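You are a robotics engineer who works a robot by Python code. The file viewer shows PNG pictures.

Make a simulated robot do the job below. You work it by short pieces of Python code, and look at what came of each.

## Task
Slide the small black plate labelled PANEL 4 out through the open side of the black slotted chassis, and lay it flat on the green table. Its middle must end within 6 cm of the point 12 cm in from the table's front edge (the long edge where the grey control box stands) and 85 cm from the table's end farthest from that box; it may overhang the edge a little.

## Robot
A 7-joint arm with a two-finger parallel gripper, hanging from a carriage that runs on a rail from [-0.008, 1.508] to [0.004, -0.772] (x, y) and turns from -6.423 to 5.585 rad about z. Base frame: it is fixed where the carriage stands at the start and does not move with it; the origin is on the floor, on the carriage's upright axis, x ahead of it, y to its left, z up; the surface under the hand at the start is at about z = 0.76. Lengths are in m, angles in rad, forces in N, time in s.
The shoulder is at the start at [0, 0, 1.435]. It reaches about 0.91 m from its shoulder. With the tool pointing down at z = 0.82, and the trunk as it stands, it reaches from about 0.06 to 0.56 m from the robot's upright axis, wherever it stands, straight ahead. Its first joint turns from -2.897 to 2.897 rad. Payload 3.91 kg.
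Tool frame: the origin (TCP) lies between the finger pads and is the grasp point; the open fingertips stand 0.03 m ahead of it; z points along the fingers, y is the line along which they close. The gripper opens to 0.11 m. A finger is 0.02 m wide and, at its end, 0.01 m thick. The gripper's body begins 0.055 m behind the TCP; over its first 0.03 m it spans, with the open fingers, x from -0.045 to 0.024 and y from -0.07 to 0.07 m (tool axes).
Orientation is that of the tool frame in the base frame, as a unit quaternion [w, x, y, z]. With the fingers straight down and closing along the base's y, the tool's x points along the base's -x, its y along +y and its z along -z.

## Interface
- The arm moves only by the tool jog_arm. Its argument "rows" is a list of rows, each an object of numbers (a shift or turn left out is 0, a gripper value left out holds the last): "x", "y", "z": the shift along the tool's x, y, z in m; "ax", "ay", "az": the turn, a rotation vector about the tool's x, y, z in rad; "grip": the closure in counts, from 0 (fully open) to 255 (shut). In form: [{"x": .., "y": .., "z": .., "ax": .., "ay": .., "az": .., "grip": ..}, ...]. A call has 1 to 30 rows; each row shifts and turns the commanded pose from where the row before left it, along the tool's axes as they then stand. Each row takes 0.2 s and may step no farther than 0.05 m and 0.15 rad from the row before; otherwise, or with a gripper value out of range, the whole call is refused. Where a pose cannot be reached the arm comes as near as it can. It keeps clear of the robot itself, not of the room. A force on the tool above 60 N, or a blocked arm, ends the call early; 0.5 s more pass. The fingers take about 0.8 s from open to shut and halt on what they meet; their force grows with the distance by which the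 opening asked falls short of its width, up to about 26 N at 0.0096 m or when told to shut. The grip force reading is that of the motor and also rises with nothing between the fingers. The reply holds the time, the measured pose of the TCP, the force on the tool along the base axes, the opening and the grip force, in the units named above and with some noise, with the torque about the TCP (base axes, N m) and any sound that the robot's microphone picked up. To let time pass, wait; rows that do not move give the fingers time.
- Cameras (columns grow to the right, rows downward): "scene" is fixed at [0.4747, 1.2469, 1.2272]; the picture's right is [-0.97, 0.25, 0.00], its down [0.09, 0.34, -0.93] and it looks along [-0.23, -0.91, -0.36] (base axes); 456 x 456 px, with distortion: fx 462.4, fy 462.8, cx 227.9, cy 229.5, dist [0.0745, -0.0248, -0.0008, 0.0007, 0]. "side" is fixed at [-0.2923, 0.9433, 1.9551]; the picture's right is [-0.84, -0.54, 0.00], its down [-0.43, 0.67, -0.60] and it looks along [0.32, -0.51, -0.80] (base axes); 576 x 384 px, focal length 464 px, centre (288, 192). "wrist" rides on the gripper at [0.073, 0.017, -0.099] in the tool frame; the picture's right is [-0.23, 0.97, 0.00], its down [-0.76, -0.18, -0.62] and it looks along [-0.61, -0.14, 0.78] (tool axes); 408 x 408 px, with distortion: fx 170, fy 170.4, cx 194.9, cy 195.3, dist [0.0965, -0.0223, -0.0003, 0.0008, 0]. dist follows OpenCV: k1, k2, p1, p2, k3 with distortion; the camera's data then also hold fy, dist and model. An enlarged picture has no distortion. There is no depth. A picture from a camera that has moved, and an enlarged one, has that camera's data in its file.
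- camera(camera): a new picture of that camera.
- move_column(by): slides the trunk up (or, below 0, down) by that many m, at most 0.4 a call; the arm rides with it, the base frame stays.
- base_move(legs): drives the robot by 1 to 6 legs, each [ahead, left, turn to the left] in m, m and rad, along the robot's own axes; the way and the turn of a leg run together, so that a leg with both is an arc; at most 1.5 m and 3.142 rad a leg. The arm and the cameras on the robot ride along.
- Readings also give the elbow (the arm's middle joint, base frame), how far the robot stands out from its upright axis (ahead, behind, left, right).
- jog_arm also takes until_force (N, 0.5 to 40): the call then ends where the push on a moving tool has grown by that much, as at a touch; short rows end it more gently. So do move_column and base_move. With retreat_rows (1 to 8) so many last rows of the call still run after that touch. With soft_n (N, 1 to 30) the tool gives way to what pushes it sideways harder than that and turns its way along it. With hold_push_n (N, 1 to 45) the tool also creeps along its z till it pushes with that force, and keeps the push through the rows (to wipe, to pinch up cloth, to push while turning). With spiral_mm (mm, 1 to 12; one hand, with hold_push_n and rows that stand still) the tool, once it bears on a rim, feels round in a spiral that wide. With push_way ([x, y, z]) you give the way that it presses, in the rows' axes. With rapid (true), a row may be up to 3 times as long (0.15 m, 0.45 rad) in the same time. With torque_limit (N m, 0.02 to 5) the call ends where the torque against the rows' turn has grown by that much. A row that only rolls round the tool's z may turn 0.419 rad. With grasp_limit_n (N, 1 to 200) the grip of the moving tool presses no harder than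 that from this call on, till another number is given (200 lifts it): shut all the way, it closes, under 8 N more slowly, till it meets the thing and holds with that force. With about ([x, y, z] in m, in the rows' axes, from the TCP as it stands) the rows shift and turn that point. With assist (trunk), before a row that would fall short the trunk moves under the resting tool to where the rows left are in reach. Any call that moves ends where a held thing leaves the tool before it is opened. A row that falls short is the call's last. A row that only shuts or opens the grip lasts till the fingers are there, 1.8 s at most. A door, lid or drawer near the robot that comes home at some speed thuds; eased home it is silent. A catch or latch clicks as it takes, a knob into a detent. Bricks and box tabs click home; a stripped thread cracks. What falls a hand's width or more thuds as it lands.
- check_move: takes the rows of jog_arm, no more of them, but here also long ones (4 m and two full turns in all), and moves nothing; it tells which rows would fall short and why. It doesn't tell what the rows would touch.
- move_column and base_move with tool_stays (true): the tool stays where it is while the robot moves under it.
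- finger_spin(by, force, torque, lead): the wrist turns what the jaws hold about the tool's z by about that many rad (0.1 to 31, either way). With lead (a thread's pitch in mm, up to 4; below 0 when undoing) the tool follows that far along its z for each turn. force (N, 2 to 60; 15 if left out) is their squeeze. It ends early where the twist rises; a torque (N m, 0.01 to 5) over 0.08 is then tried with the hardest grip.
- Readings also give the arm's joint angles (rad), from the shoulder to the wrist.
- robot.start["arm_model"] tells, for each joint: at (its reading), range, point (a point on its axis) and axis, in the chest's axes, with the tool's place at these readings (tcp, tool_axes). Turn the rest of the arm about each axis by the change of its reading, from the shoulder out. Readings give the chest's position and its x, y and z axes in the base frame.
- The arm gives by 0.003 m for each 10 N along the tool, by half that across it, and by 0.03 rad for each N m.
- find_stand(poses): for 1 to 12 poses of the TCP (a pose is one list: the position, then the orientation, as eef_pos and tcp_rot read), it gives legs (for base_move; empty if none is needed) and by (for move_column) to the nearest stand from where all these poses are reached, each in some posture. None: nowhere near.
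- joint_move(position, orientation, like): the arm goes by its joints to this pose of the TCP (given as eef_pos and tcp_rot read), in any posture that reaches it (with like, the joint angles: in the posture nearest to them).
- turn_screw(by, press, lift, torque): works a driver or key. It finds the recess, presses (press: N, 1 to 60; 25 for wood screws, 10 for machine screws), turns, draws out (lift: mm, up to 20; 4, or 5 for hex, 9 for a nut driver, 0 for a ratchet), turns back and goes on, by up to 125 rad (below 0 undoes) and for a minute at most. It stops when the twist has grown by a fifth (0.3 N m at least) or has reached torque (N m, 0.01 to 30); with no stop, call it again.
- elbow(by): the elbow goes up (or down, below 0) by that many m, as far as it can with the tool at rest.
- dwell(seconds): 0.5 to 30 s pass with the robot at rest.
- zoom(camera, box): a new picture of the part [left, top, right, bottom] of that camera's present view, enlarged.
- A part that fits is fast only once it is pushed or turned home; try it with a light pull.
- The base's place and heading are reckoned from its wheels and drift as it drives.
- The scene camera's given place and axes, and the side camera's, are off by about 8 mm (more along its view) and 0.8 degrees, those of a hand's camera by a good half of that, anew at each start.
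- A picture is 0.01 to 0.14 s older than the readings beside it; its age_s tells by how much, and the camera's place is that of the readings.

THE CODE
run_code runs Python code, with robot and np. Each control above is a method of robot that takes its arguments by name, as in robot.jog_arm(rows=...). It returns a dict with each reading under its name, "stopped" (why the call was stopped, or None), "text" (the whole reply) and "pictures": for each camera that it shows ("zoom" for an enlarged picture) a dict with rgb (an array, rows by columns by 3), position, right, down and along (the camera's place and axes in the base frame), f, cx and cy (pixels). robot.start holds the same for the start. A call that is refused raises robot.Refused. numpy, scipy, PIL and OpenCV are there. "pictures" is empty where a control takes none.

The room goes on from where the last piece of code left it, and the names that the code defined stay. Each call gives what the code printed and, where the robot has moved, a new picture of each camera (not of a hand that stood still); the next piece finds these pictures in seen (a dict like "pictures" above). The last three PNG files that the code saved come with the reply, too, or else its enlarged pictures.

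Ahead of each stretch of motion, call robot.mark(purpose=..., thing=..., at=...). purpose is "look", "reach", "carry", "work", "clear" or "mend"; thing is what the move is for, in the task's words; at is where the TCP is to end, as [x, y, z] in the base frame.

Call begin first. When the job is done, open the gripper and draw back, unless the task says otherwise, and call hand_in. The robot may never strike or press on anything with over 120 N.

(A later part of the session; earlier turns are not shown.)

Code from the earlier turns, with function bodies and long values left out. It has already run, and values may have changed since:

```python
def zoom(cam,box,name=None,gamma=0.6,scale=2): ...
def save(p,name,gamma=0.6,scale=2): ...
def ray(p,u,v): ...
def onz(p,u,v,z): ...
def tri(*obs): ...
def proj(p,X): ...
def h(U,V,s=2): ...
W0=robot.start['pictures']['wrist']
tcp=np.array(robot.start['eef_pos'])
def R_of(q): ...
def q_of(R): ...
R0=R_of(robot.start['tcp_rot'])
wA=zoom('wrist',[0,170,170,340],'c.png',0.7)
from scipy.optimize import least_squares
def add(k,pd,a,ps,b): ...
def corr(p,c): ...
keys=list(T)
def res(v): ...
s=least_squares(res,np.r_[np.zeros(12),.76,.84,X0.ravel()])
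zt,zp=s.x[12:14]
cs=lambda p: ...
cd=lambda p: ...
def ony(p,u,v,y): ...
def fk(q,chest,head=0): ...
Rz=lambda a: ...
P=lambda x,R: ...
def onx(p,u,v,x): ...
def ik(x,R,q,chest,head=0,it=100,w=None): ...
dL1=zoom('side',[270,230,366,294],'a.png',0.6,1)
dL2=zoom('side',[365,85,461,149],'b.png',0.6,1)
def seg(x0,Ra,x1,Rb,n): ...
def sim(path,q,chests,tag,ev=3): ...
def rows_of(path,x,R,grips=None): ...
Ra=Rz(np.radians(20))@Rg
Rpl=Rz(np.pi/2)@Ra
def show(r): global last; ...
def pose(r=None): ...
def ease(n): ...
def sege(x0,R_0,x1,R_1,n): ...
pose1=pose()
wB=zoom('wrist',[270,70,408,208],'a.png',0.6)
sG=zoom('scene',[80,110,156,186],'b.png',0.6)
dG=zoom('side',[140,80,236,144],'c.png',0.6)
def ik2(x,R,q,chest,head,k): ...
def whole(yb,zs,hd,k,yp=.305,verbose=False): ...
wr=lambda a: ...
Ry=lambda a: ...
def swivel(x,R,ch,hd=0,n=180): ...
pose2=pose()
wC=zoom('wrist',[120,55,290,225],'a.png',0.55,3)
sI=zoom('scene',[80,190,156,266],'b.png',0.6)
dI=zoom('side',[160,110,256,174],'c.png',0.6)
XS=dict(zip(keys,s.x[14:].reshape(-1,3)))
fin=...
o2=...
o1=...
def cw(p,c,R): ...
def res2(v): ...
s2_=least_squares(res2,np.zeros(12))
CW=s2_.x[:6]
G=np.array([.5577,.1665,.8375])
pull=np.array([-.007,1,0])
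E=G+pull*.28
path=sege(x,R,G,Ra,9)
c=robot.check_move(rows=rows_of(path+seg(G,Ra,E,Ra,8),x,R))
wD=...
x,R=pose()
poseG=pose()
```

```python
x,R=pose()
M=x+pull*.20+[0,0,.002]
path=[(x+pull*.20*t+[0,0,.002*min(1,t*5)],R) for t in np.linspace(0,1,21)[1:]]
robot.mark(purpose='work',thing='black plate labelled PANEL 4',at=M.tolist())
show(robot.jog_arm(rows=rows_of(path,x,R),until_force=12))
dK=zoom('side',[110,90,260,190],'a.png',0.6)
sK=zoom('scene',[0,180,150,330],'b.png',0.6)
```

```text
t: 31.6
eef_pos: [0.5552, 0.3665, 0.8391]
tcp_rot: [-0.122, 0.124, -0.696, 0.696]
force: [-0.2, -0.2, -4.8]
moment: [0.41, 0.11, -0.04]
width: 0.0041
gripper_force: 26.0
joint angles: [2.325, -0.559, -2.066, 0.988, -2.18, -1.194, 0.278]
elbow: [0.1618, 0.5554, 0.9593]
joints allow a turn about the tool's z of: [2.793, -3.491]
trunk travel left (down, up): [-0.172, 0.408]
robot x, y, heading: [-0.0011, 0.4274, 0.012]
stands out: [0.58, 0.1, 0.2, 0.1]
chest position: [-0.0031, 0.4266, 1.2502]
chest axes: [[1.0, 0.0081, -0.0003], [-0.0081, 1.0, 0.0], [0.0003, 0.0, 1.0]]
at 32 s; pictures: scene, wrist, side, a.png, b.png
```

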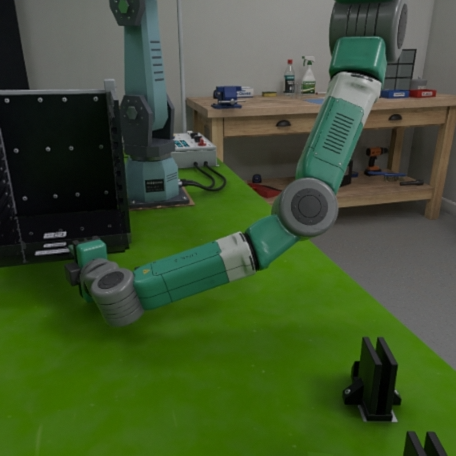

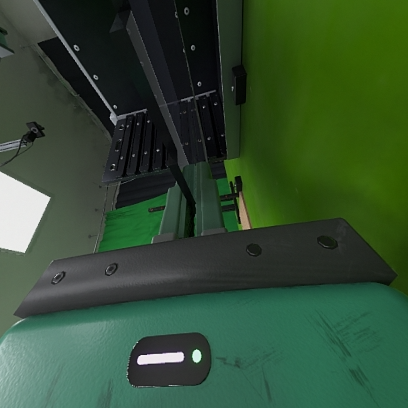

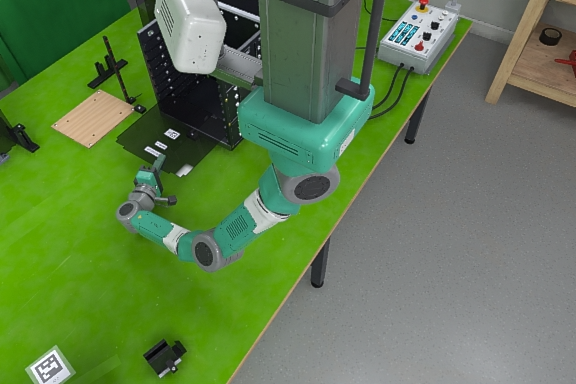

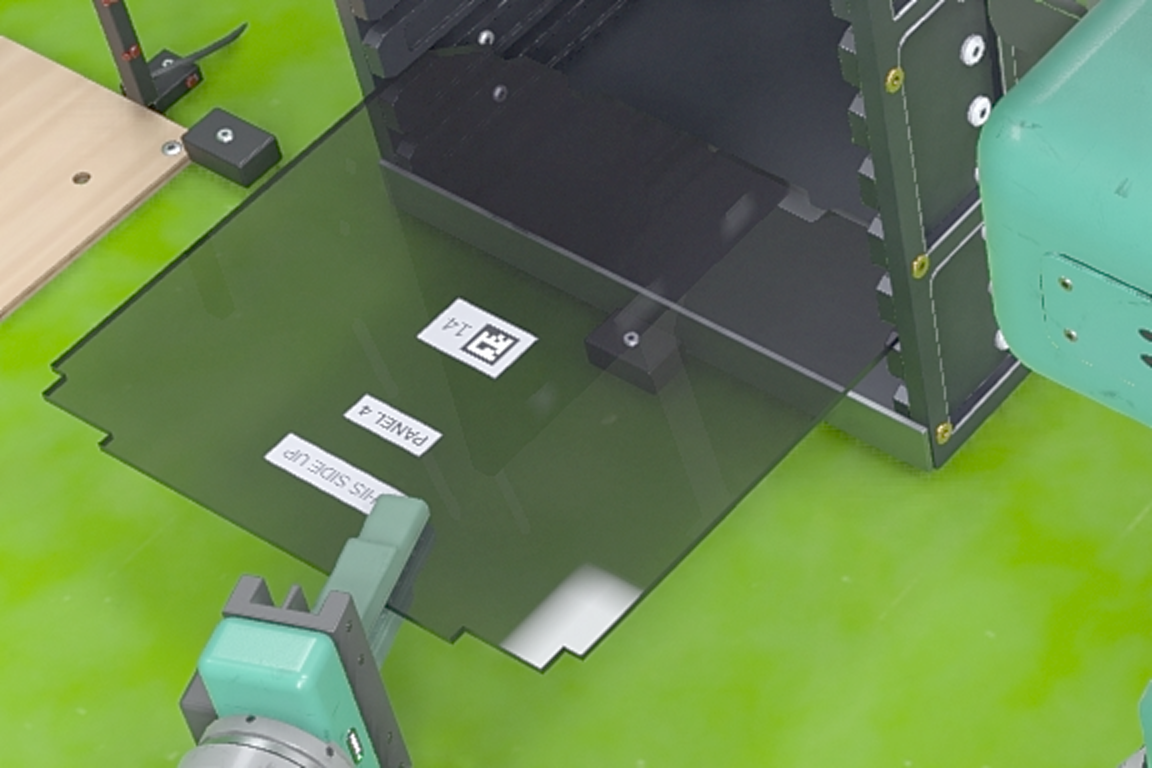

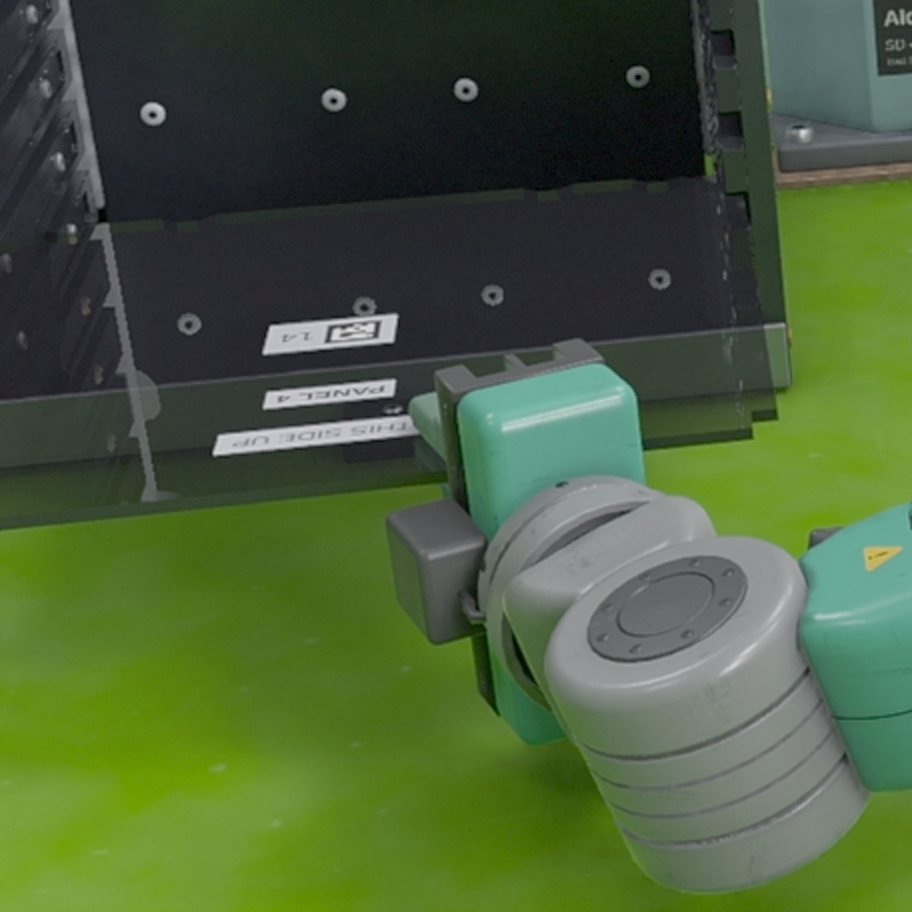

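```python
print('back edge',onz(cs(sK),*h(400,204),zp+.002),onz(cd(dK),*h(640,108),zp+.002),'tab',onz(cd(dK),*h(452,637),zp+.002),onz(cd(dK),*h(99,444),zp+.002))
x,R=pose()
cen0=np.array([.605,.039,poseG[0][2]]);off=poseG[0]-cen0
cen=x-off;print(cen)
def hand(c,a): return np.array(c)+Rz(a)@off,Rz(a)@Ra
p1=cen+pull*(.305-cen[1]);pc=np.array([p1[0],.358,cen[2]]);p2=np.array([.53,.358,cen[2]+.004]);p3=np.array([.36,.355,cen[2]+.004])
t=np.linspace(0,1,60)[:,None]
poly=np.vstack([cen+(p1-cen)*t,((1-t)**2*p1+2*t*(1-t)*pc+t*t*p2)[1:],(p2+(p3-p2)*t)[1:]])
sl=np.r_[0,np.cumsum(np.linalg.norm(np.diff(poly,axis=0),axis=1))]
st=np.r_[.4,.7,np.linspace(.8,1.5,17),1.5,1.4,1.2,.9,.6,.3];ss=np.cumsum(st)/st.sum()*sl[-1]
cs_=np.stack([np.interp(ss,sl,poly[:,i]) for i in range(3)],1)
u=np.clip((.58-cs_[:,0])/(.58-.36),0,1);an=np.radians(35)*u**1.3
path=[hand(c,a) for c,a in zip(cs_,an)]
out=np.array([[a,b,0] for a in np.linspace(-.147,.147,30) for b in(-.14,.14)]+[[a,b,0] for b in np.linspace(-.14,.14,30) for a in(-.147,.147)])
def clear(c,a):
    p=c+out@Rz(a).T;return np.hypot(np.maximum(.445-p[:,0],0),np.maximum(p[:,1]-.155,0)).min()
print(np.c_[cs_,np.degrees(an),[clear(c,a) for c,a in zip(cs_,an)]])
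rows=rows_of(path,x,Ra)
c=robot.check_move(rows=rows);print(c['text'])
```

```text
back edge [0.5898 0.1124 0.8426] [0.6375 0.1007 0.8426] tab [0.503  0.3798 0.8426] [0.6961 0.3812 0.8426]
[0.6045 0.2381 0.8391]
[[ 0.6045  0.2432  0.8391  0.      0.    ]
 [ 0.6044  0.2522  0.8391  0.      0.    ]
 [ 0.6043  0.2625  0.8391  0.      0.    ]
 [ 0.6043  0.2733  0.8391  0.      0.    ]
 [ 0.6042  0.2847  0.8391  0.      0.    ]
 [ 0.6041  0.2966  0.8391  0.      0.0016]
 [ 0.6039  0.3092  0.8391  0.      0.0142]
 [ 0.6017  0.322   0.8392  0.      0.027 ]
 [ 0.5959  0.3343  0.8395  0.      0.0393]
 [ 0.586   0.3444  0.8401  0.      0.0494]
 [ 0.5731  0.3514  0.8408  0.3869  0.0555]
 [ 0.5584  0.3555  0.8416  1.7098  0.0571]
 [ 0.5427  0.3576  0.8424  3.4829  0.0564]
 [ 0.5263  0.3579  0.8431  5.5958  0.0542]
 [ 0.5093  0.3576  0.8431  8.0009  0.0519]
 [ 0.4917  0.3573  0.8431 10.6757  0.0502]
 [ 0.4736  0.357   0.8431 13.6092  0.0496]
 [ 0.4549  0.3567  0.8431 16.7951  0.0502]
 [ 0.4357  0.3563  0.8431 20.2297  0.0524]
 [ 0.4164  0.356   0.8431 23.8049  0.0554]
 [ 0.3985  0.3557  0.8431 27.258   0.0599]
 [ 0.3831  0.3554  0.8431 30.3011  0.0643]
 [ 0.3715  0.3552  0.8431 32.631   0.0682]
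 [ 0.3638  0.3551  0.8431 34.2061  0.0711]
 [ 0.36    0.355   0.8431 35.      0.0726]]
every row is in reach
at 32 s; pictures: scene, wrist, side
```

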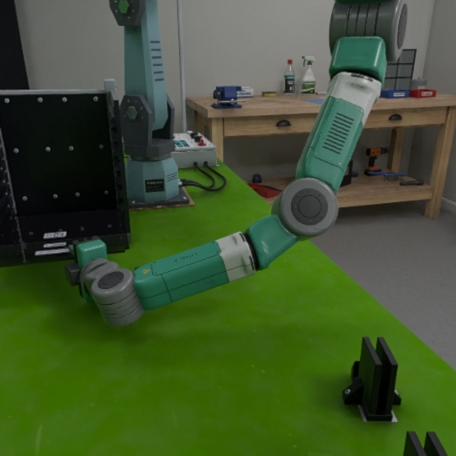

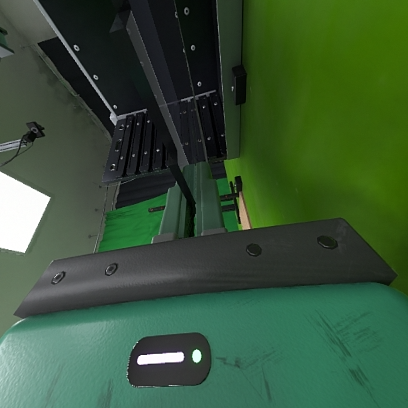

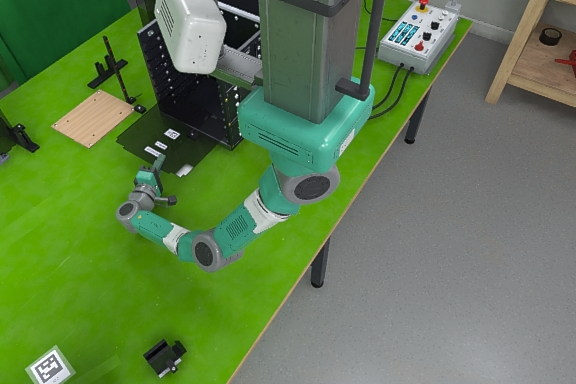

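```python
robot.mark(purpose='carry',thing='black plate labelled PANEL 4',at=path[-1][0].tolist())
show(robot.jog_arm(rows=rows))
Rc=path[-1][1]
x,R=pose()
for yb in(.43,.3,.22,.15):
    print(yb)
    for p,Rr in [(x,R)]+[hand([.36+(.09-.36)*t,.352,.843-.04*t],np.radians(35+55*t)) for t in(.25,.5,.75,1)]+[hand([.09,.35,.764],np.pi/2),hand([.01,.32,.764],np.pi/2)]:
        Q,m,el=swivel(p,Rr,[0,yb,1.25]);i=m.argmax();print('  ',p.round(2),((m>0)&(Q[:,4]<0)).sum()*2,'deg',m[i].round(2),Q[i].round(2),el[i].round(2))
```

```text
t: 37.5
eef_pos: [0.2462, 0.4311, 0.843]
tcp_rot: [0.325, -0.327, 0.628, -0.627]
force: [1.2, 0.8, -4.5]
moment: [0.35, 0.42, -0.03]
width: 0.0042
gripper_force: 25.9
joint angles: [0.185, -0.819, -0.38, 2.03, -2.152, -0.838, 0.421]
elbow: [-0.2351, 0.4818, 0.9825]
joints allow a turn about the tool's z of: [2.793, -3.84]
trunk travel left (down, up): [-0.172, 0.408]
robot x, y, heading: [-0.0011, 0.4275, 0.012]
stands out: [0.321, 0.299, 0.186, 0.094]
chest position: [-0.003, 0.4266, 1.2503]
chest axes: [[1.0, 0.0081, -0.0001], [-0.0081, 1.0, 0.0001], [0.0001, -0.0001, 1.0]]
0.43
   [0.25 0.43 0.84] 110 deg 0.49 [-0.84 -0.66 -0.06  2.04 -1.62 -1.51  0.19] [-0.13  0.29  0.95]
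   [0.16 0.4  0.83] 106 deg 0.22 [-1.32 -0.93 -0.11  2.08 -1.57 -1.77  0.43] [-0.07  0.18  1.01]
   [0.09 0.37 0.82] 30 deg 0.28 [ 1.53 -0.88  0.32  1.99  1.78 -1.71  2.72] [-0.02  0.68  0.99]
   [0.02 0.33 0.81] 12 deg 0.3 [ 0.89 -0.85  0.61  1.82  2.02 -1.65  2.69] [-0.17  0.61  0.99]
   [-0.04  0.3   0.8 ] 8 deg 0.25 [ 0.43 -0.88  0.81  1.6   2.17 -1.75  2.59] [-0.25  0.51  1.  ]
   [-0.04  0.3   0.76] 24 deg 0.29 [ 0.32 -0.86  0.78  1.45  2.2  -1.72  2.47] [-0.25  0.48  1.  ]
   [-0.12  0.27  0.76] 16 deg 0.19 [ 0.08 -0.96  0.83  1.19  2.39 -1.81  2.3 ] [-0.28  0.42  1.03]
0.3
   [0.25 0.43 0.84] 102 deg 0.62 [-0.11 -0.52 -0.68  1.84 -1.92 -1.38  0.14] [-0.15  0.31  0.93]
   [0.16 0.4  0.83] 100 deg 0.47 [-0.77 -0.68 -0.4   1.96 -1.84 -1.52  0.25] [-0.15  0.17  0.95]
   [0.09 0.37 0.82] 82 deg 0.32 [-1.16 -0.83 -0.4   1.96 -1.84 -1.67  0.38] [-0.11  0.09  0.98]
   [0.02 0.33 0.81] 56 deg 0.23 [-1.35 -0.92 -0.5   1.88 -1.92 -1.76  0.52] [-0.08  0.05  1.01]
   [-0.04  0.3   0.8 ] 42 deg 0.19 [-1.46 -0.96 -0.62  1.74 -2.01 -1.81  0.61] [-0.05  0.03  1.02]
   [-0.04  0.3   0.76] 62 deg 0.22 [-1.39 -0.91 -0.59  1.6  -2.   -1.78  0.72] [-0.07  0.05  1.01]
   [-0.12  0.27  0.76] 46 deg 0.17 [-1.14 -0.98 -0.71  1.39 -2.17 -1.84  0.84] [-0.14  0.06  1.03]
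0.22
   [0.25 0.43 0.84] 98 deg 0.61 [ 0.31 -0.53 -1.07  1.66 -2.06 -1.4   0.17] [-0.15  0.3   0.93]
   [0.16 0.4  0.83] 98 deg 0.55 [-0.41 -0.59 -0.69  1.82 -1.96 -1.46  0.21] [-0.17  0.17  0.94]
   [0.09 0.37 0.82] 94 deg 0.44 [-0.86 -0.71 -0.56  1.87 -1.95 -1.54  0.3 ] [-0.15  0.08  0.96]
   [0.02 0.33 0.81] 80 deg 0.35 [-1.16 -0.8  -0.57  1.85 -1.98 -1.63  0.4 ] [-0.11  0.02  0.98]
   [-0.04  0.3   0.8 ] 68 deg 0.3 [-1.33 -0.85 -0.63  1.76 -2.04 -1.68  0.49] [-0.08 -0.02  0.99]
   [-0.04  0.3   0.76] 86 deg 0.33 [-1.25 -0.82 -0.62  1.62 -2.05 -1.65  0.6 ] [-0.1  -0.    0.99]
   [-0.12  0.27  0.76] 64 deg 0.26 [-1.04 -0.89 -0.76  1.43 -2.21 -1.74  0.71] [-0.15  0.01  1.01]
0.15
   [0.25 0.43 0.84] 90 deg 0.56 [ 0.64 -0.59 -1.36  1.44 -2.19 -1.44  0.22] [-0.13  0.29  0.95]
   [0.16 0.4  0.83] 96 deg 0.58 [-0.02 -0.57 -1.    1.66 -2.09 -1.42  0.22] [-0.18  0.18  0.94]
   [0.09 0.37 0.82] 94 deg 0.52 [-0.57 -0.61 -0.77  1.76 -2.02 -1.49  0.26] [-0.17  0.07  0.94]
   [0.02 0.33 0.81] 92 deg 0.46 [-0.93 -0.69 -0.69  1.77 -2.03 -1.54  0.34] [-0.14 -0.    0.96]
   [-0.04  0.3   0.8 ] 88 deg 0.41 [-1.2  -0.74 -0.69  1.74 -2.05 -1.59  0.4 ] [-0.1  -0.04  0.97]
   [-0.04  0.3   0.76] 90 deg 0.43 [-1.1  -0.73 -0.68  1.59 -2.08 -1.56  0.52] [-0.12 -0.03  0.96]
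   [-0.12  0.27  0.76] 78 deg 0.34 [-0.91 -0.81 -0.83  1.42 -2.23 -1.66  0.63] [-0.17 -0.02  0.99]
at 37 s; pictures: scene, wrist, side
```

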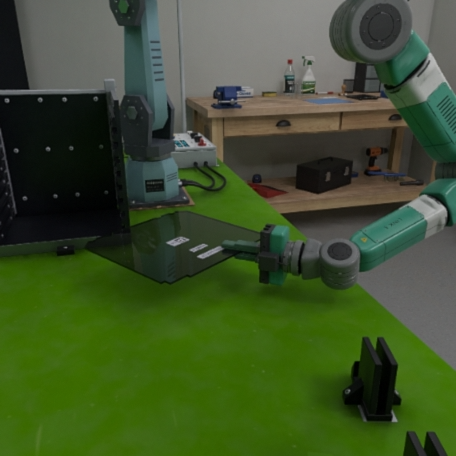

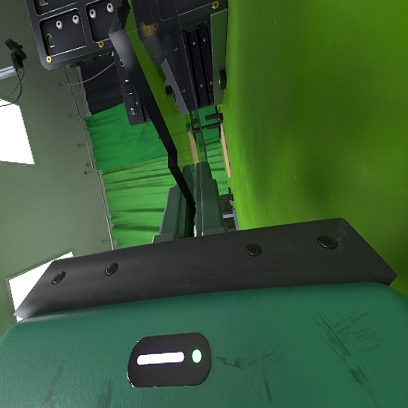

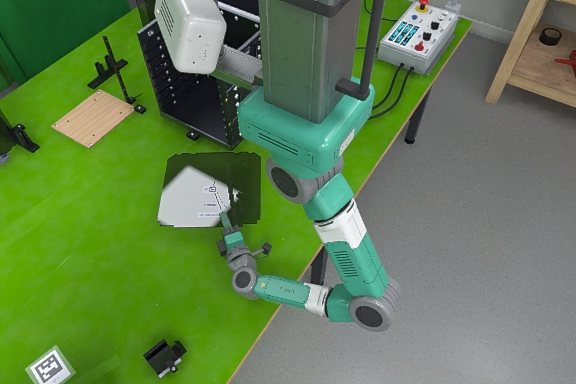

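```python
robot.mark(purpose='carry',thing='black plate labelled PANEL 4',at=x.tolist())
show(robot.base_move(legs=[[-0.0017,-0.26,0.0]],tool_stays=True))
x,R=pose()
aF=np.pi/2-.001
xF,RF=hand([.088,.35,.815],aF);print(xF)
path=sege(x,Rc,xF,RF,20)
rows=rows_of(path,x,Rc)
c=robot.check_move(rows=rows_of(path+[hand([.088,.35,.76],aF),hand([.01,.32,.76],aF)],x,Rc));print(c['text'])
print([round(clear(p-Rr@Ra.T@off,np.arctan2((Rr@Ra.T)[1,0],(Rr@Ra.T)[0,0])),3) for p,Rr in path])
```

```text
t: 43.4
eef_pos: [0.2467, 0.429, 0.8419]
tcp_rot: [0.328, -0.327, 0.628, -0.626]
force: [-0.1, -0.2, -4.2]
moment: [0.36, 0.49, 0.0]
width: 0.0042
gripper_force: 26.0
joint angles: [0.646, -0.698, -1.201, 1.497, -2.328, -1.309, 0.304]
elbow: [-0.1568, 0.3254, 0.9691]
trunk travel left (down, up): [-0.173, 0.407]
robot x, y, heading: [0.0026, 0.168, 0.007]
stands out: [0.321, 0.236, 0.442, 0.099]
chest position: [-0.0015, 0.1655, 1.2495]
chest axes: [[1.0, 0.0035, -0.0001], [-0.0035, 1.0, -0.0001], [0.0001, 0.0001, 1.0]]
[-0.0404  0.3008  0.815 ]
every row is in reach
[np.float64(0.071), np.float64(0.073), np.float64(0.075), np.float64(0.078), np.float64(0.083), np.float64(0.089), np.float64(0.097), np.float64(0.107), np.float64(0.119), np.float64(0.132), np.float64(0.146), np.float64(0.159), np.float64(0.172), np.float64(0.183), np.float64(0.192), np.float64(0.2), np.float64(0.207), np.float64(0.213), np.float64(0.218), np.float64(0.222)]
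at 43 s; pictures: scene, wrist, side
```

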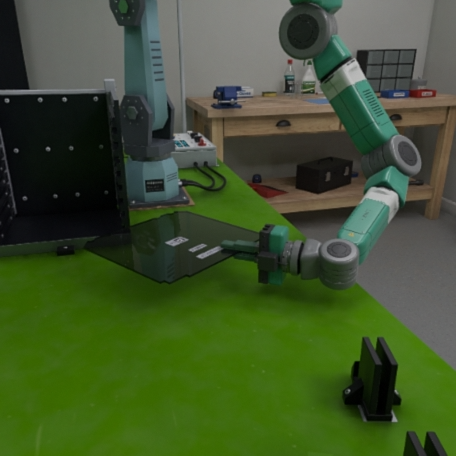

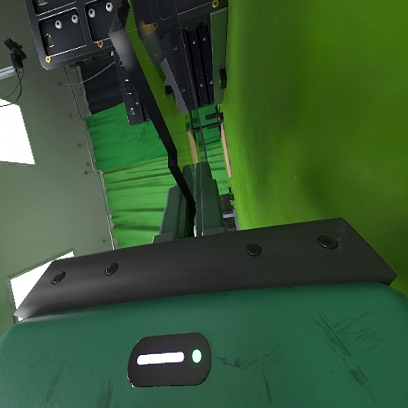

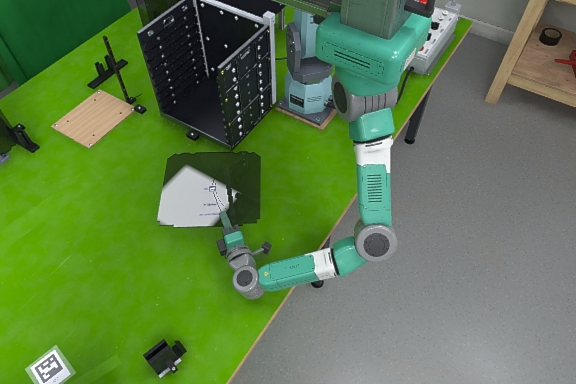

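```python
xF,RF=hand([.088,.35,.836],aF)
path=sege(x,Rc,xF,RF,18);rows=rows_of(path,x,Rc)
c=robot.check_move(rows=rows);print(c['text'])
if 'would fall short' not in c:
    robot.mark(purpose='carry',thing='black plate labelled PANEL 4',at=xF.tolist())
    show(robot.jog_arm(rows=rows))
    pose3=pose()
    wE=zoom('wrist',[150,110,286,246],'a.png',0.6,3)
    dM=zoom('side',[220,160,370,260],'b.png',0.7)
    sM=zoom('scene',[190,175,380,365],'c.png',0.7)
```

```text
every row is in reach
t: 47.5
eef_pos: [-0.0426, 0.3033, 0.8341]
tcp_rot: [-0.576, 0.581, -0.407, 0.407]
force: [0.2, -0.1, -4.3]
moment: [-0.15, 0.56, 0.02]
width: 0.0042
gripper_force: 25.9
joint angles: [-0.991, -0.955, -0.665, 1.847, -2.257, -1.4, 0.482]
elbow: [-0.1666, -0.0477, 1.0203]
joints allow a turn about the tool's z of: [2.793, -3.665]
trunk travel left (down, up): [-0.173, 0.407]
robot x, y, heading: [0.0026, 0.1679, 0.007]
stands out: [0.321, 0.288, 0.161, 0.289]
chest position: [-0.0015, 0.1655, 1.25]
chest axes: [[1.0, 0.0035, -0.0001], [-0.0035, 1.0, 0.0], [0.0001, 0.0, 1.0]]
at 47 s; pictures: scene, wrist, side, a.png, b.png, c.png
```

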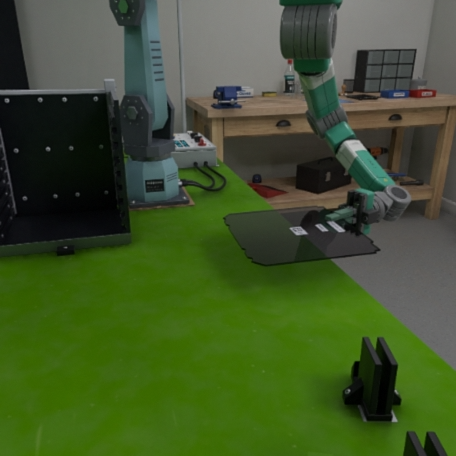

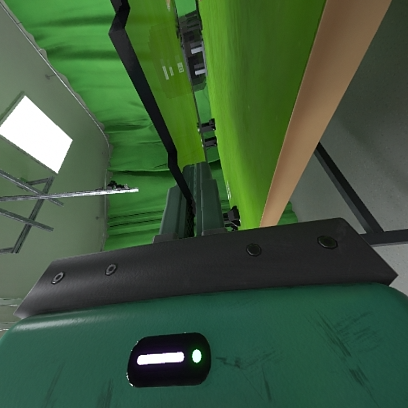

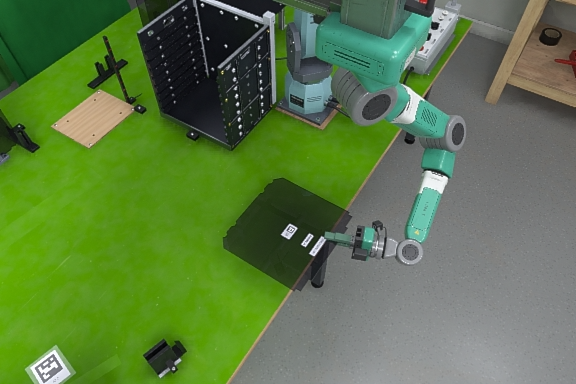

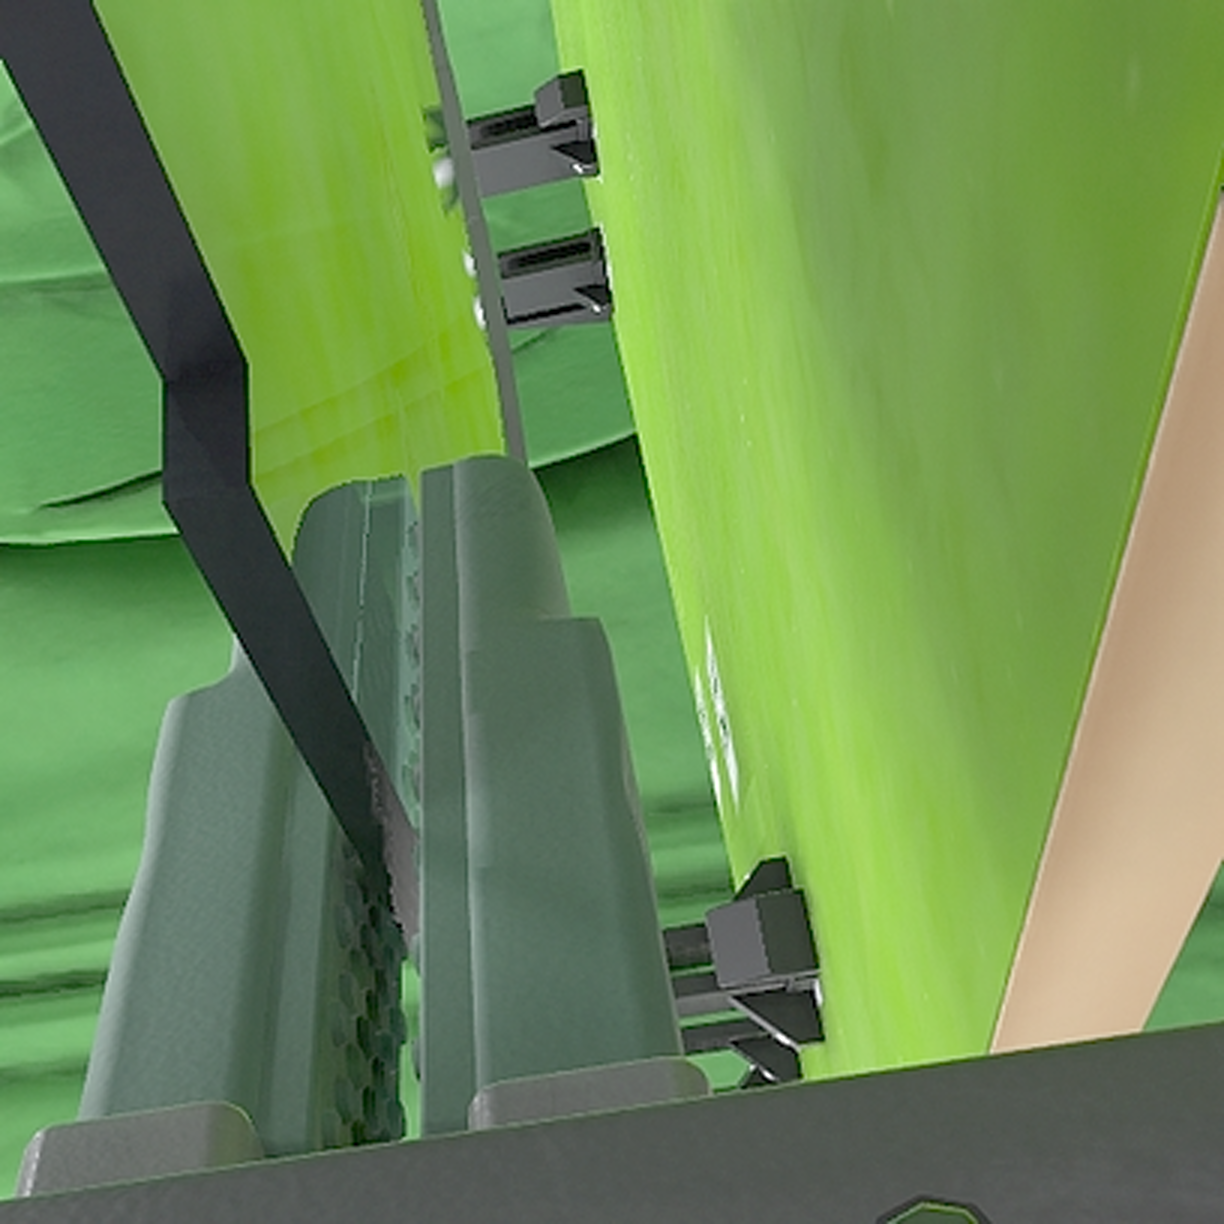

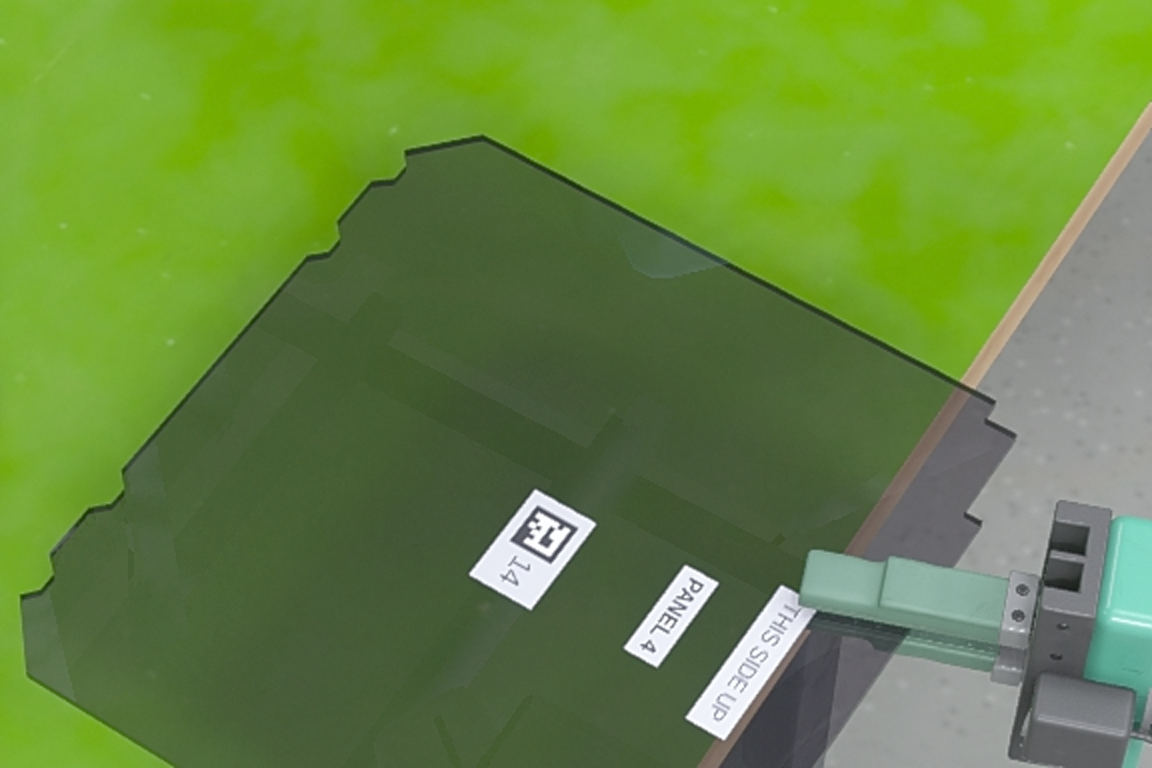

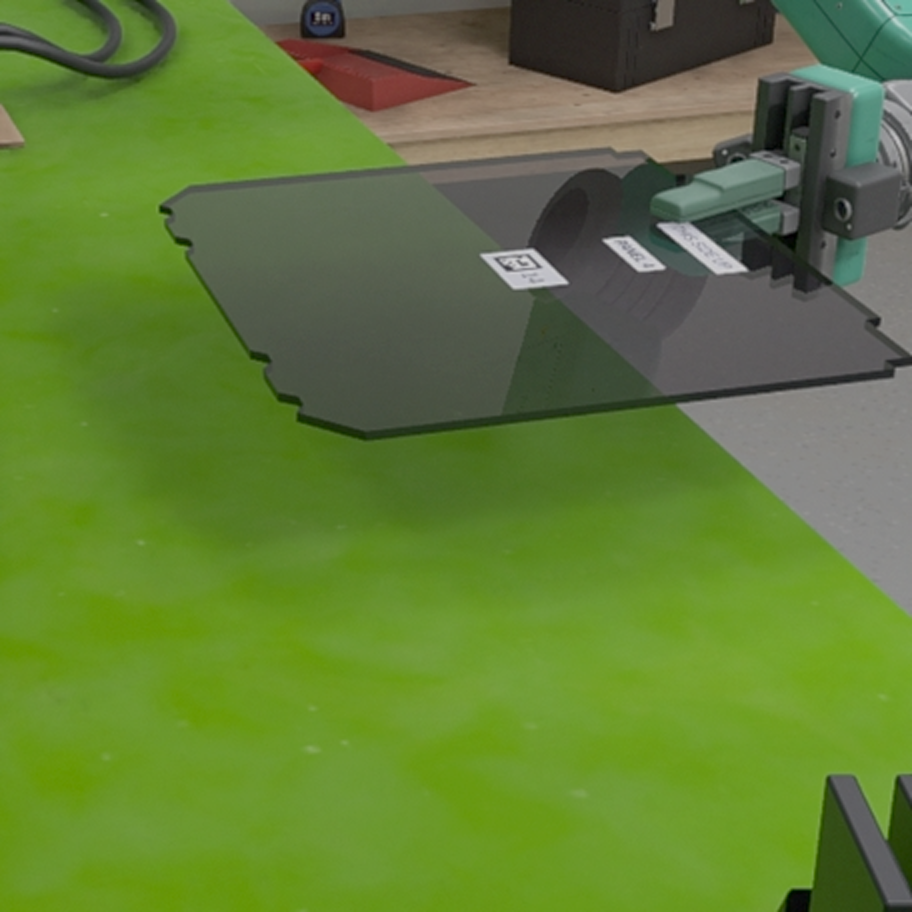

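```python
x,R=pose3
def edgepts(p,f,vs,w=4):
    im=p['rgb'].astype(float);g=im[...,1]+im[...,0]-2*im[...,2];o=[]
    for v in vs:
        u0=int(round(f(v)));pr=g[v,u0-w:u0+w+1];d=np.diff(pr);i=d.argmax()
        a=max(i-1,0);dd=np.maximum(d[a:i+2],0);o.append((u0-w+.5+(dd*np.arange(a,a+len(dd))).sum()/dd.sum(),v))
    return np.array(o)
kn=np.array([h(551,0,3),h(590,210,3),h(614,330,3),h(640,440,3),h(682,630,3),h(733,880,3)])
f=lambda v:np.interp(v,kn[:,1],kn[:,0])
vs=list(range(1,22))+list(range(63,74))+list(range(110,215))+list(range(275,292))
ep=edgepts(wE,f,vs);pE=cw(wE,CW,R)
D=np.array([ray(pE,u,v)[1] for u,v in ep]);th=np.arctan2(D[:,1],D[:,0]);dep=-D[:,2]/np.hypot(D[:,0],D[:,1])
print(pE['position']);print(np.c_[np.degrees(th),dep][::5])
wF=zoom('wrist',[178,88,246,156],'a.png',0.6,2)
wG=zoom('wrist',[185,135,253,203],'b.png',0.6,2)
wH=zoom('wrist',[240,100,408,268],'c.png',0.6,2)
for U,V in[(991,1050),(1100,650),(1215,215)]: print('front edge wrist',onz(pE,*h(U,V,3),.761))
for n,a,b in[('14br',(535,489),(481,254)),('14fr',(596,524),(533,249)),('14fl',(531,610),(568,284)),('14bl',(470,574),(514,289)),('tsu_fl',(724,740),(747,271)),('tsu_bl',(685,717),(714,274)),('backR',(483,135),(189,186)),('backL',(27,676),(366,432)),('sideR',(997,401),(611,148)),('railtop',(1058,501),(758,78))]:
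    X,e=tri((cd(dM),*h(*a)),(cs(sM),*h(*b)));print(n,X,round(e[0],4))
print('railtop by readings',x+R@[.0225,-.0548,-.0548])
```

```text
[-0.1086  0.2042  0.8175]
[[33.1317  0.0335]
 [33.577   0.0326]
 [34.0371  0.0326]
 [34.5024  0.0327]
 [34.9704  0.0327]
 [39.4401  0.0346]
 [39.9413  0.0348]
 [44.168   0.0378]
 [44.6942  0.0382]
 [45.2211  0.0384]
 [45.7501  0.0386]
 [46.2842  0.039 ]
 [46.8167  0.0392]
 [47.3514  0.0394]
 [47.8917  0.0399]
 [48.4299  0.04  ]
 [48.9708  0.0403]
 [49.513   0.0405]
 [50.0554  0.0407]
 [50.611   0.0418]
 [51.1577  0.0421]
 [51.7051  0.0423]
 [52.2534  0.0425]
 [52.8033  0.0428]
 [53.3528  0.043 ]
 [53.904   0.0432]
 [54.4547  0.0433]
 [55.0068  0.0435]
 [62.1991  0.0468]
 [62.7482  0.0469]
 [63.3061  0.0481]]
front edge wrist [-0.0059  0.5041  0.761 ]
front edge wrist [-0.0055  0.37    0.761 ]
front edge wrist [-0.0048  0.3059  0.761 ]
14br [0.0927 0.3315 0.8372] 0.0002
14fr [0.0659 0.3318 0.8369] 0.0001
14fl [0.0667 0.3751 0.8358] 0.0003
14bl [0.0934 0.3747 0.8361] 0.0001
tsu_fl [-0.0197  0.3832  0.8364] 0.0003
tsu_bl [-0.0032  0.3827  0.8363] 0.0004
backR [0.2015 0.2005 0.8364] 0.0003
backL [0.2054 0.4948 0.8332] 0.0008
sideR [-0.0329  0.2039  0.8378] 0.0001
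railtop [-0.0831  0.2644  0.8906] 0.0002
railtop by readings [-0.0864  0.2639  0.8893]
at 47 s; pictures: a.png, b.png, c.png
```

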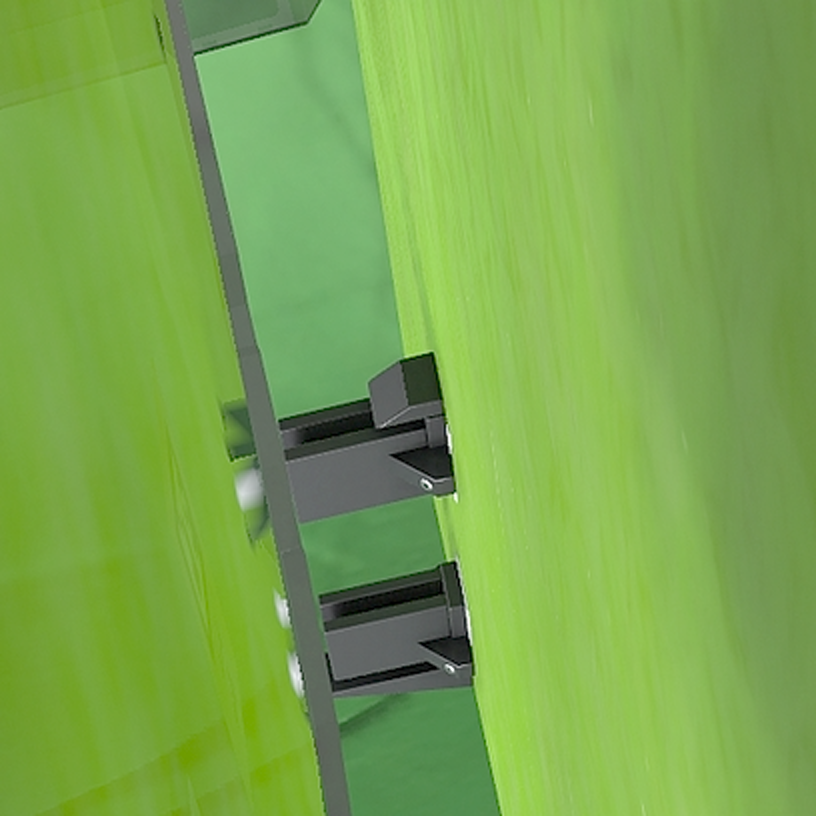

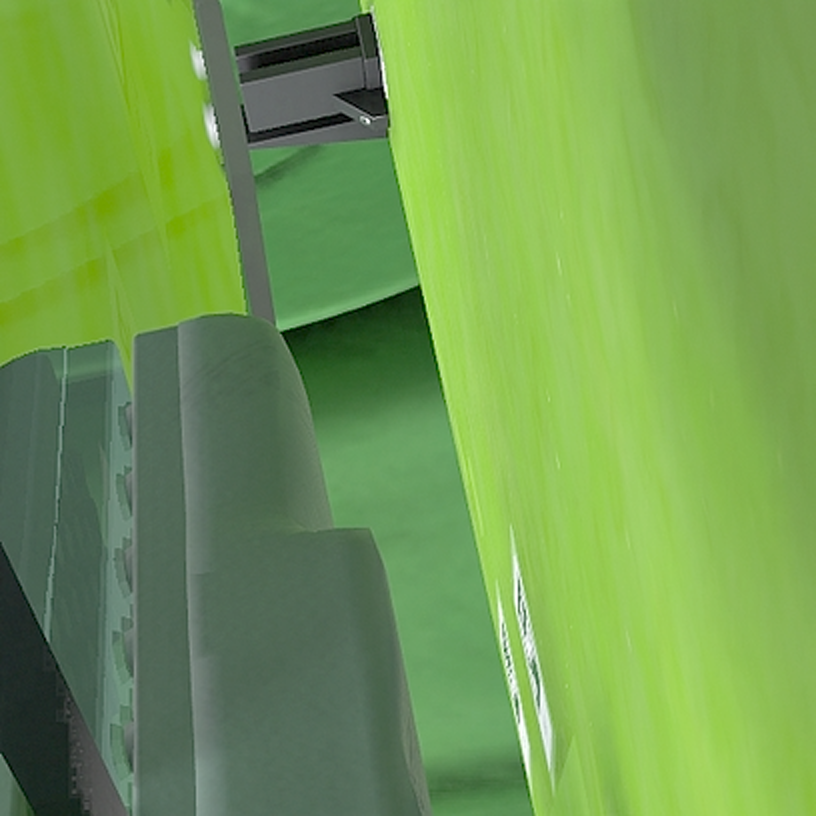

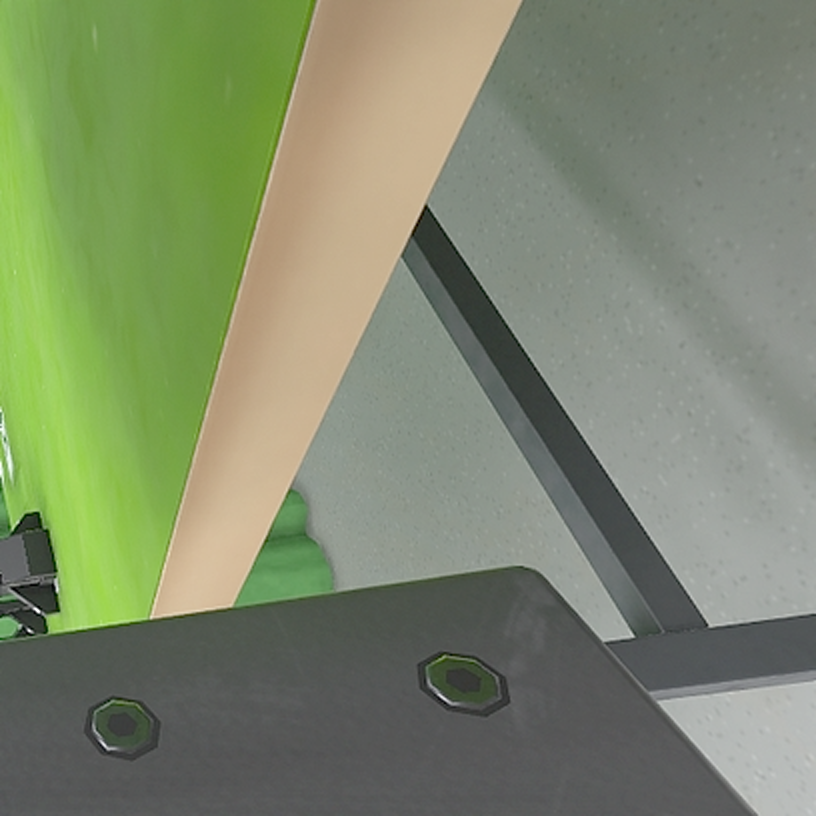

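```python
def plane(p,k,vs):
    k=np.array([h(*a) for a in k]);e=edgepts(p,lambda v:np.interp(v,k[:,1],k[:,0]),vs,3)
    co=np.polyfit(e[:,1],e[:,0],1);r_=e[:,0]-np.polyval(co,e[:,1]);ok=np.abs(r_)<2*r_.std();co=np.polyfit(e[ok,1],e[ok,0],1);print('rms',r_[ok].std())
    pp=cw(p,CW,R);return np.cross(ray(pp,np.polyval(co,0),0)[1],ray(pp,np.polyval(co,400),400)[1])
n1=plane(wF,[(352,0),(402,355)],range(1,172));n2=plane(wG,[(391,140),(535,816)],list(range(75,295))+list(range(395,407)))
d=np.cross(n1,n2);d*=np.sign(d[0]);o=pE['position'];print(np.degrees(np.arctan2(d[1],d[0])),'corner',o+d*(1.32-o[0])/d[0])
l1=onz(cd(dL1),283,318,.012);l2=onz(cd(dL2),268,330,.012);print('legs',l1,l2,'end by symmetry',2*l1[1]+1.042)
```

```text
rms 0.16294193569492685
rms 0.16292372260444515
35.7092356771289 corner [1.32   1.2311 0.7604]
legs [0.0973 0.0836 0.012 ] [ 0.1056 -0.9649  0.012 ] end by symmetry 1.2091748590048013
at 47 s; pictures: none, as the robot has not moved
```

```python
x,R=pose()
dz=np.cumsum([.005]*12+[.003,.002]+[.0008]*10)
path=[(x+np.array([.0015,.014,0])*min(1,d/.055)-[0,0,d],R) for d in dz]
rows=rows_of(path,x,R)
c=robot.check_move(rows=rows);print(c['text'])
if 'would fall short' not in c:
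    robot.mark(purpose='carry',thing='black plate labelled PANEL 4',at=[float(path[-1][0][0]),float(path[-1][0][1]),.764])
    show(robot.jog_arm(rows=rows,until_force=4.5))
    wI=zoom('wrist',[100,20,330,250],'a.png',0.6,2)
    sN=zoom('scene',[210,200,400,390],'b.png',0.7)
```

```text
every row is in reach
t: 52.6
eef_pos: [-0.0384, 0.3171, 0.7635]
tcp_rot: [0.579, -0.577, 0.405, -0.408]
force: [-0.3, 0.2, -2.1]
moment: [-0.18, 0.47, -0.01]
width: 0.0042
gripper_force: 25.6
joint angles: [-0.932, -0.803, -0.66, 1.574, -2.222, -1.454, 0.607]
elbow: [-0.1569, -0.0046, 0.9816]
joints allow a turn about the tool's z of: [2.443, -4.014]
trunk travel left (down, up): [-0.173, 0.407]
robot x, y, heading: [0.0026, 0.1679, 0.007]
stands out: [0.321, 0.285, 0.173, 0.25]
chest position: [-0.0007, 0.1669, 1.252]
chest axes: [[1.0, 0.0035, -0.0001], [-0.0035, 1.0, -0.0001], [0.0001, 0.0001, 1.0]]
at 53 s; pictures: scene, wrist, side, a.png, b.png
```

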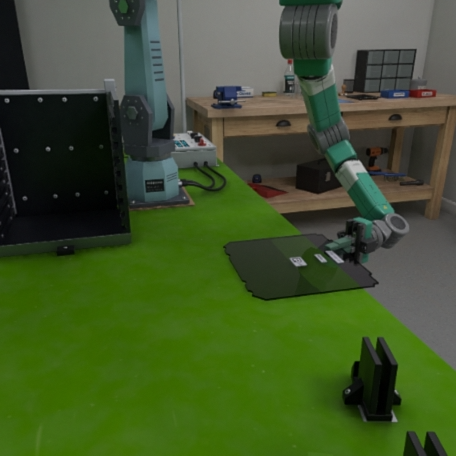

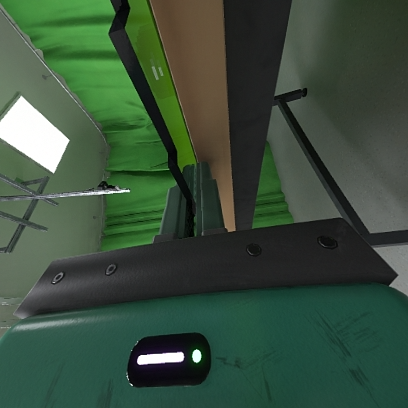

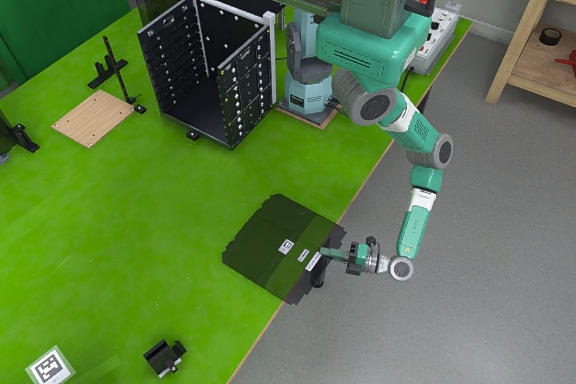

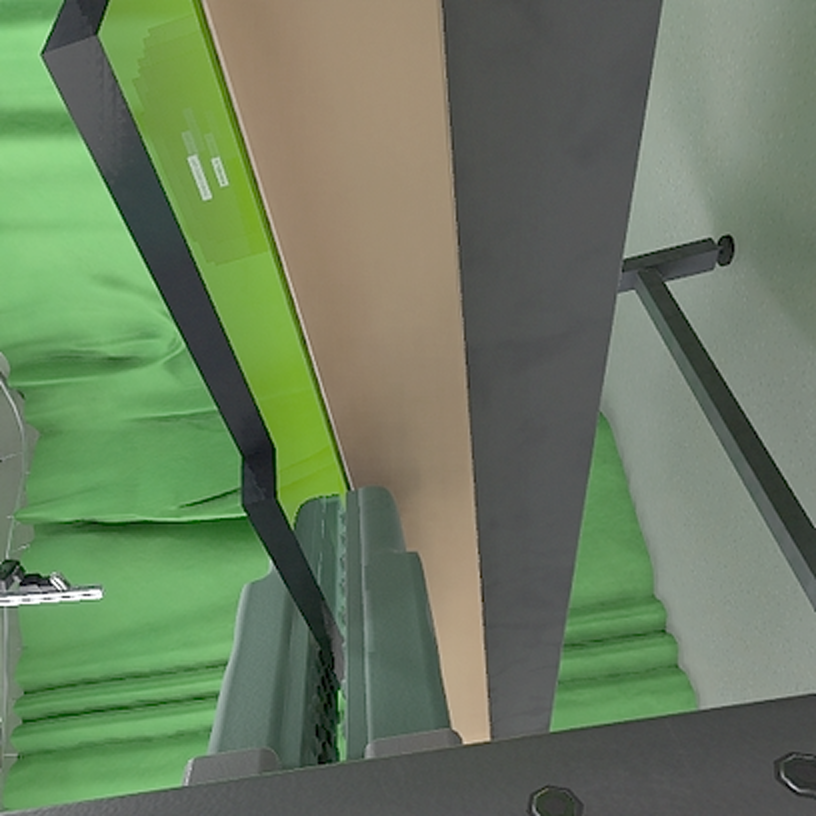

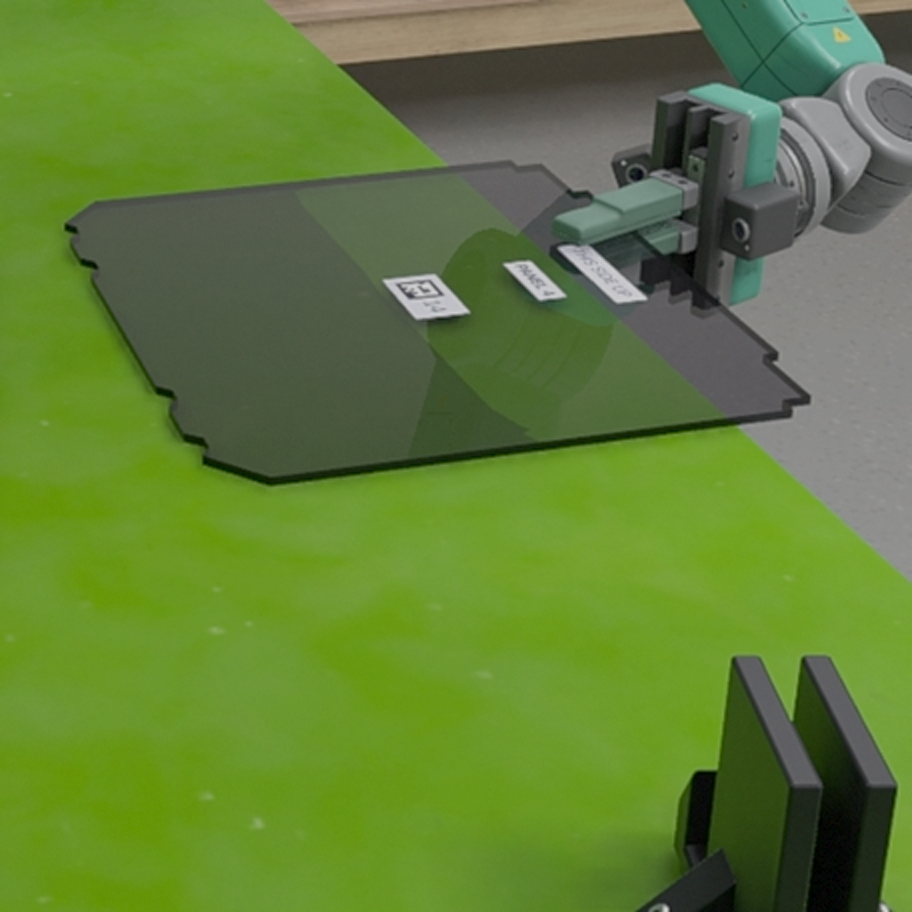

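```python
x,R=pose()
print('far back leg',onz(cw(wI,CW,R),*h(726,251),.01))
rows=[{'grip':170}]+[{'z':-d} for d in(.006,.014,.02,.024,.022,.016,.008)]
c=robot.check_move(rows=rows);print(c['text'])
if 'would fall short' not in c:
    robot.mark(purpose='clear',thing='black plate labelled PANEL 4',at=(x-R[:,2]*.11).tolist())
    show(robot.jog_arm(rows=rows))
    dO=zoom('side',[195,185,390,315],'a.png',0.7)
    sO=zoom('scene',[210,200,400,390],'b.png',0.7)
    dP=zoom('side',[150,85,246,149],'c.png')
```

```text
far back leg [1.1989 1.1361 0.01  ]
every row is in reach
t: 55.0
eef_pos: [-0.1412, 0.28, 0.763]
tcp_rot: [0.581, -0.577, 0.404, -0.408]
force: [0.3, -0.3, 0.0]
moment: [0.01, -0.01, 0.0]
width: 0.0364
gripper_force: 0.1
joint angles: [-0.822, -0.853, -0.852, 1.351, -2.302, -1.682, 0.681]
elbow: [-0.1923, -0.0004, 0.9979]
joints allow a turn about the tool's z of: [2.443, -4.014]
trunk travel left (down, up): [-0.173, 0.407]
robot x, y, heading: [0.0026, 0.1679, 0.007]
stands out: [0.322, 0.388, 0.137, 0.24]
chest position: [-0.0008, 0.1666, 1.2502]
chest axes: [[1.0, 0.0035, 0.0], [-0.0035, 1.0, 0.0], [0.0, 0.0, 1.0]]
at 55 s; pictures: scene, wrist, side, a.png, b.png, c.png
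```

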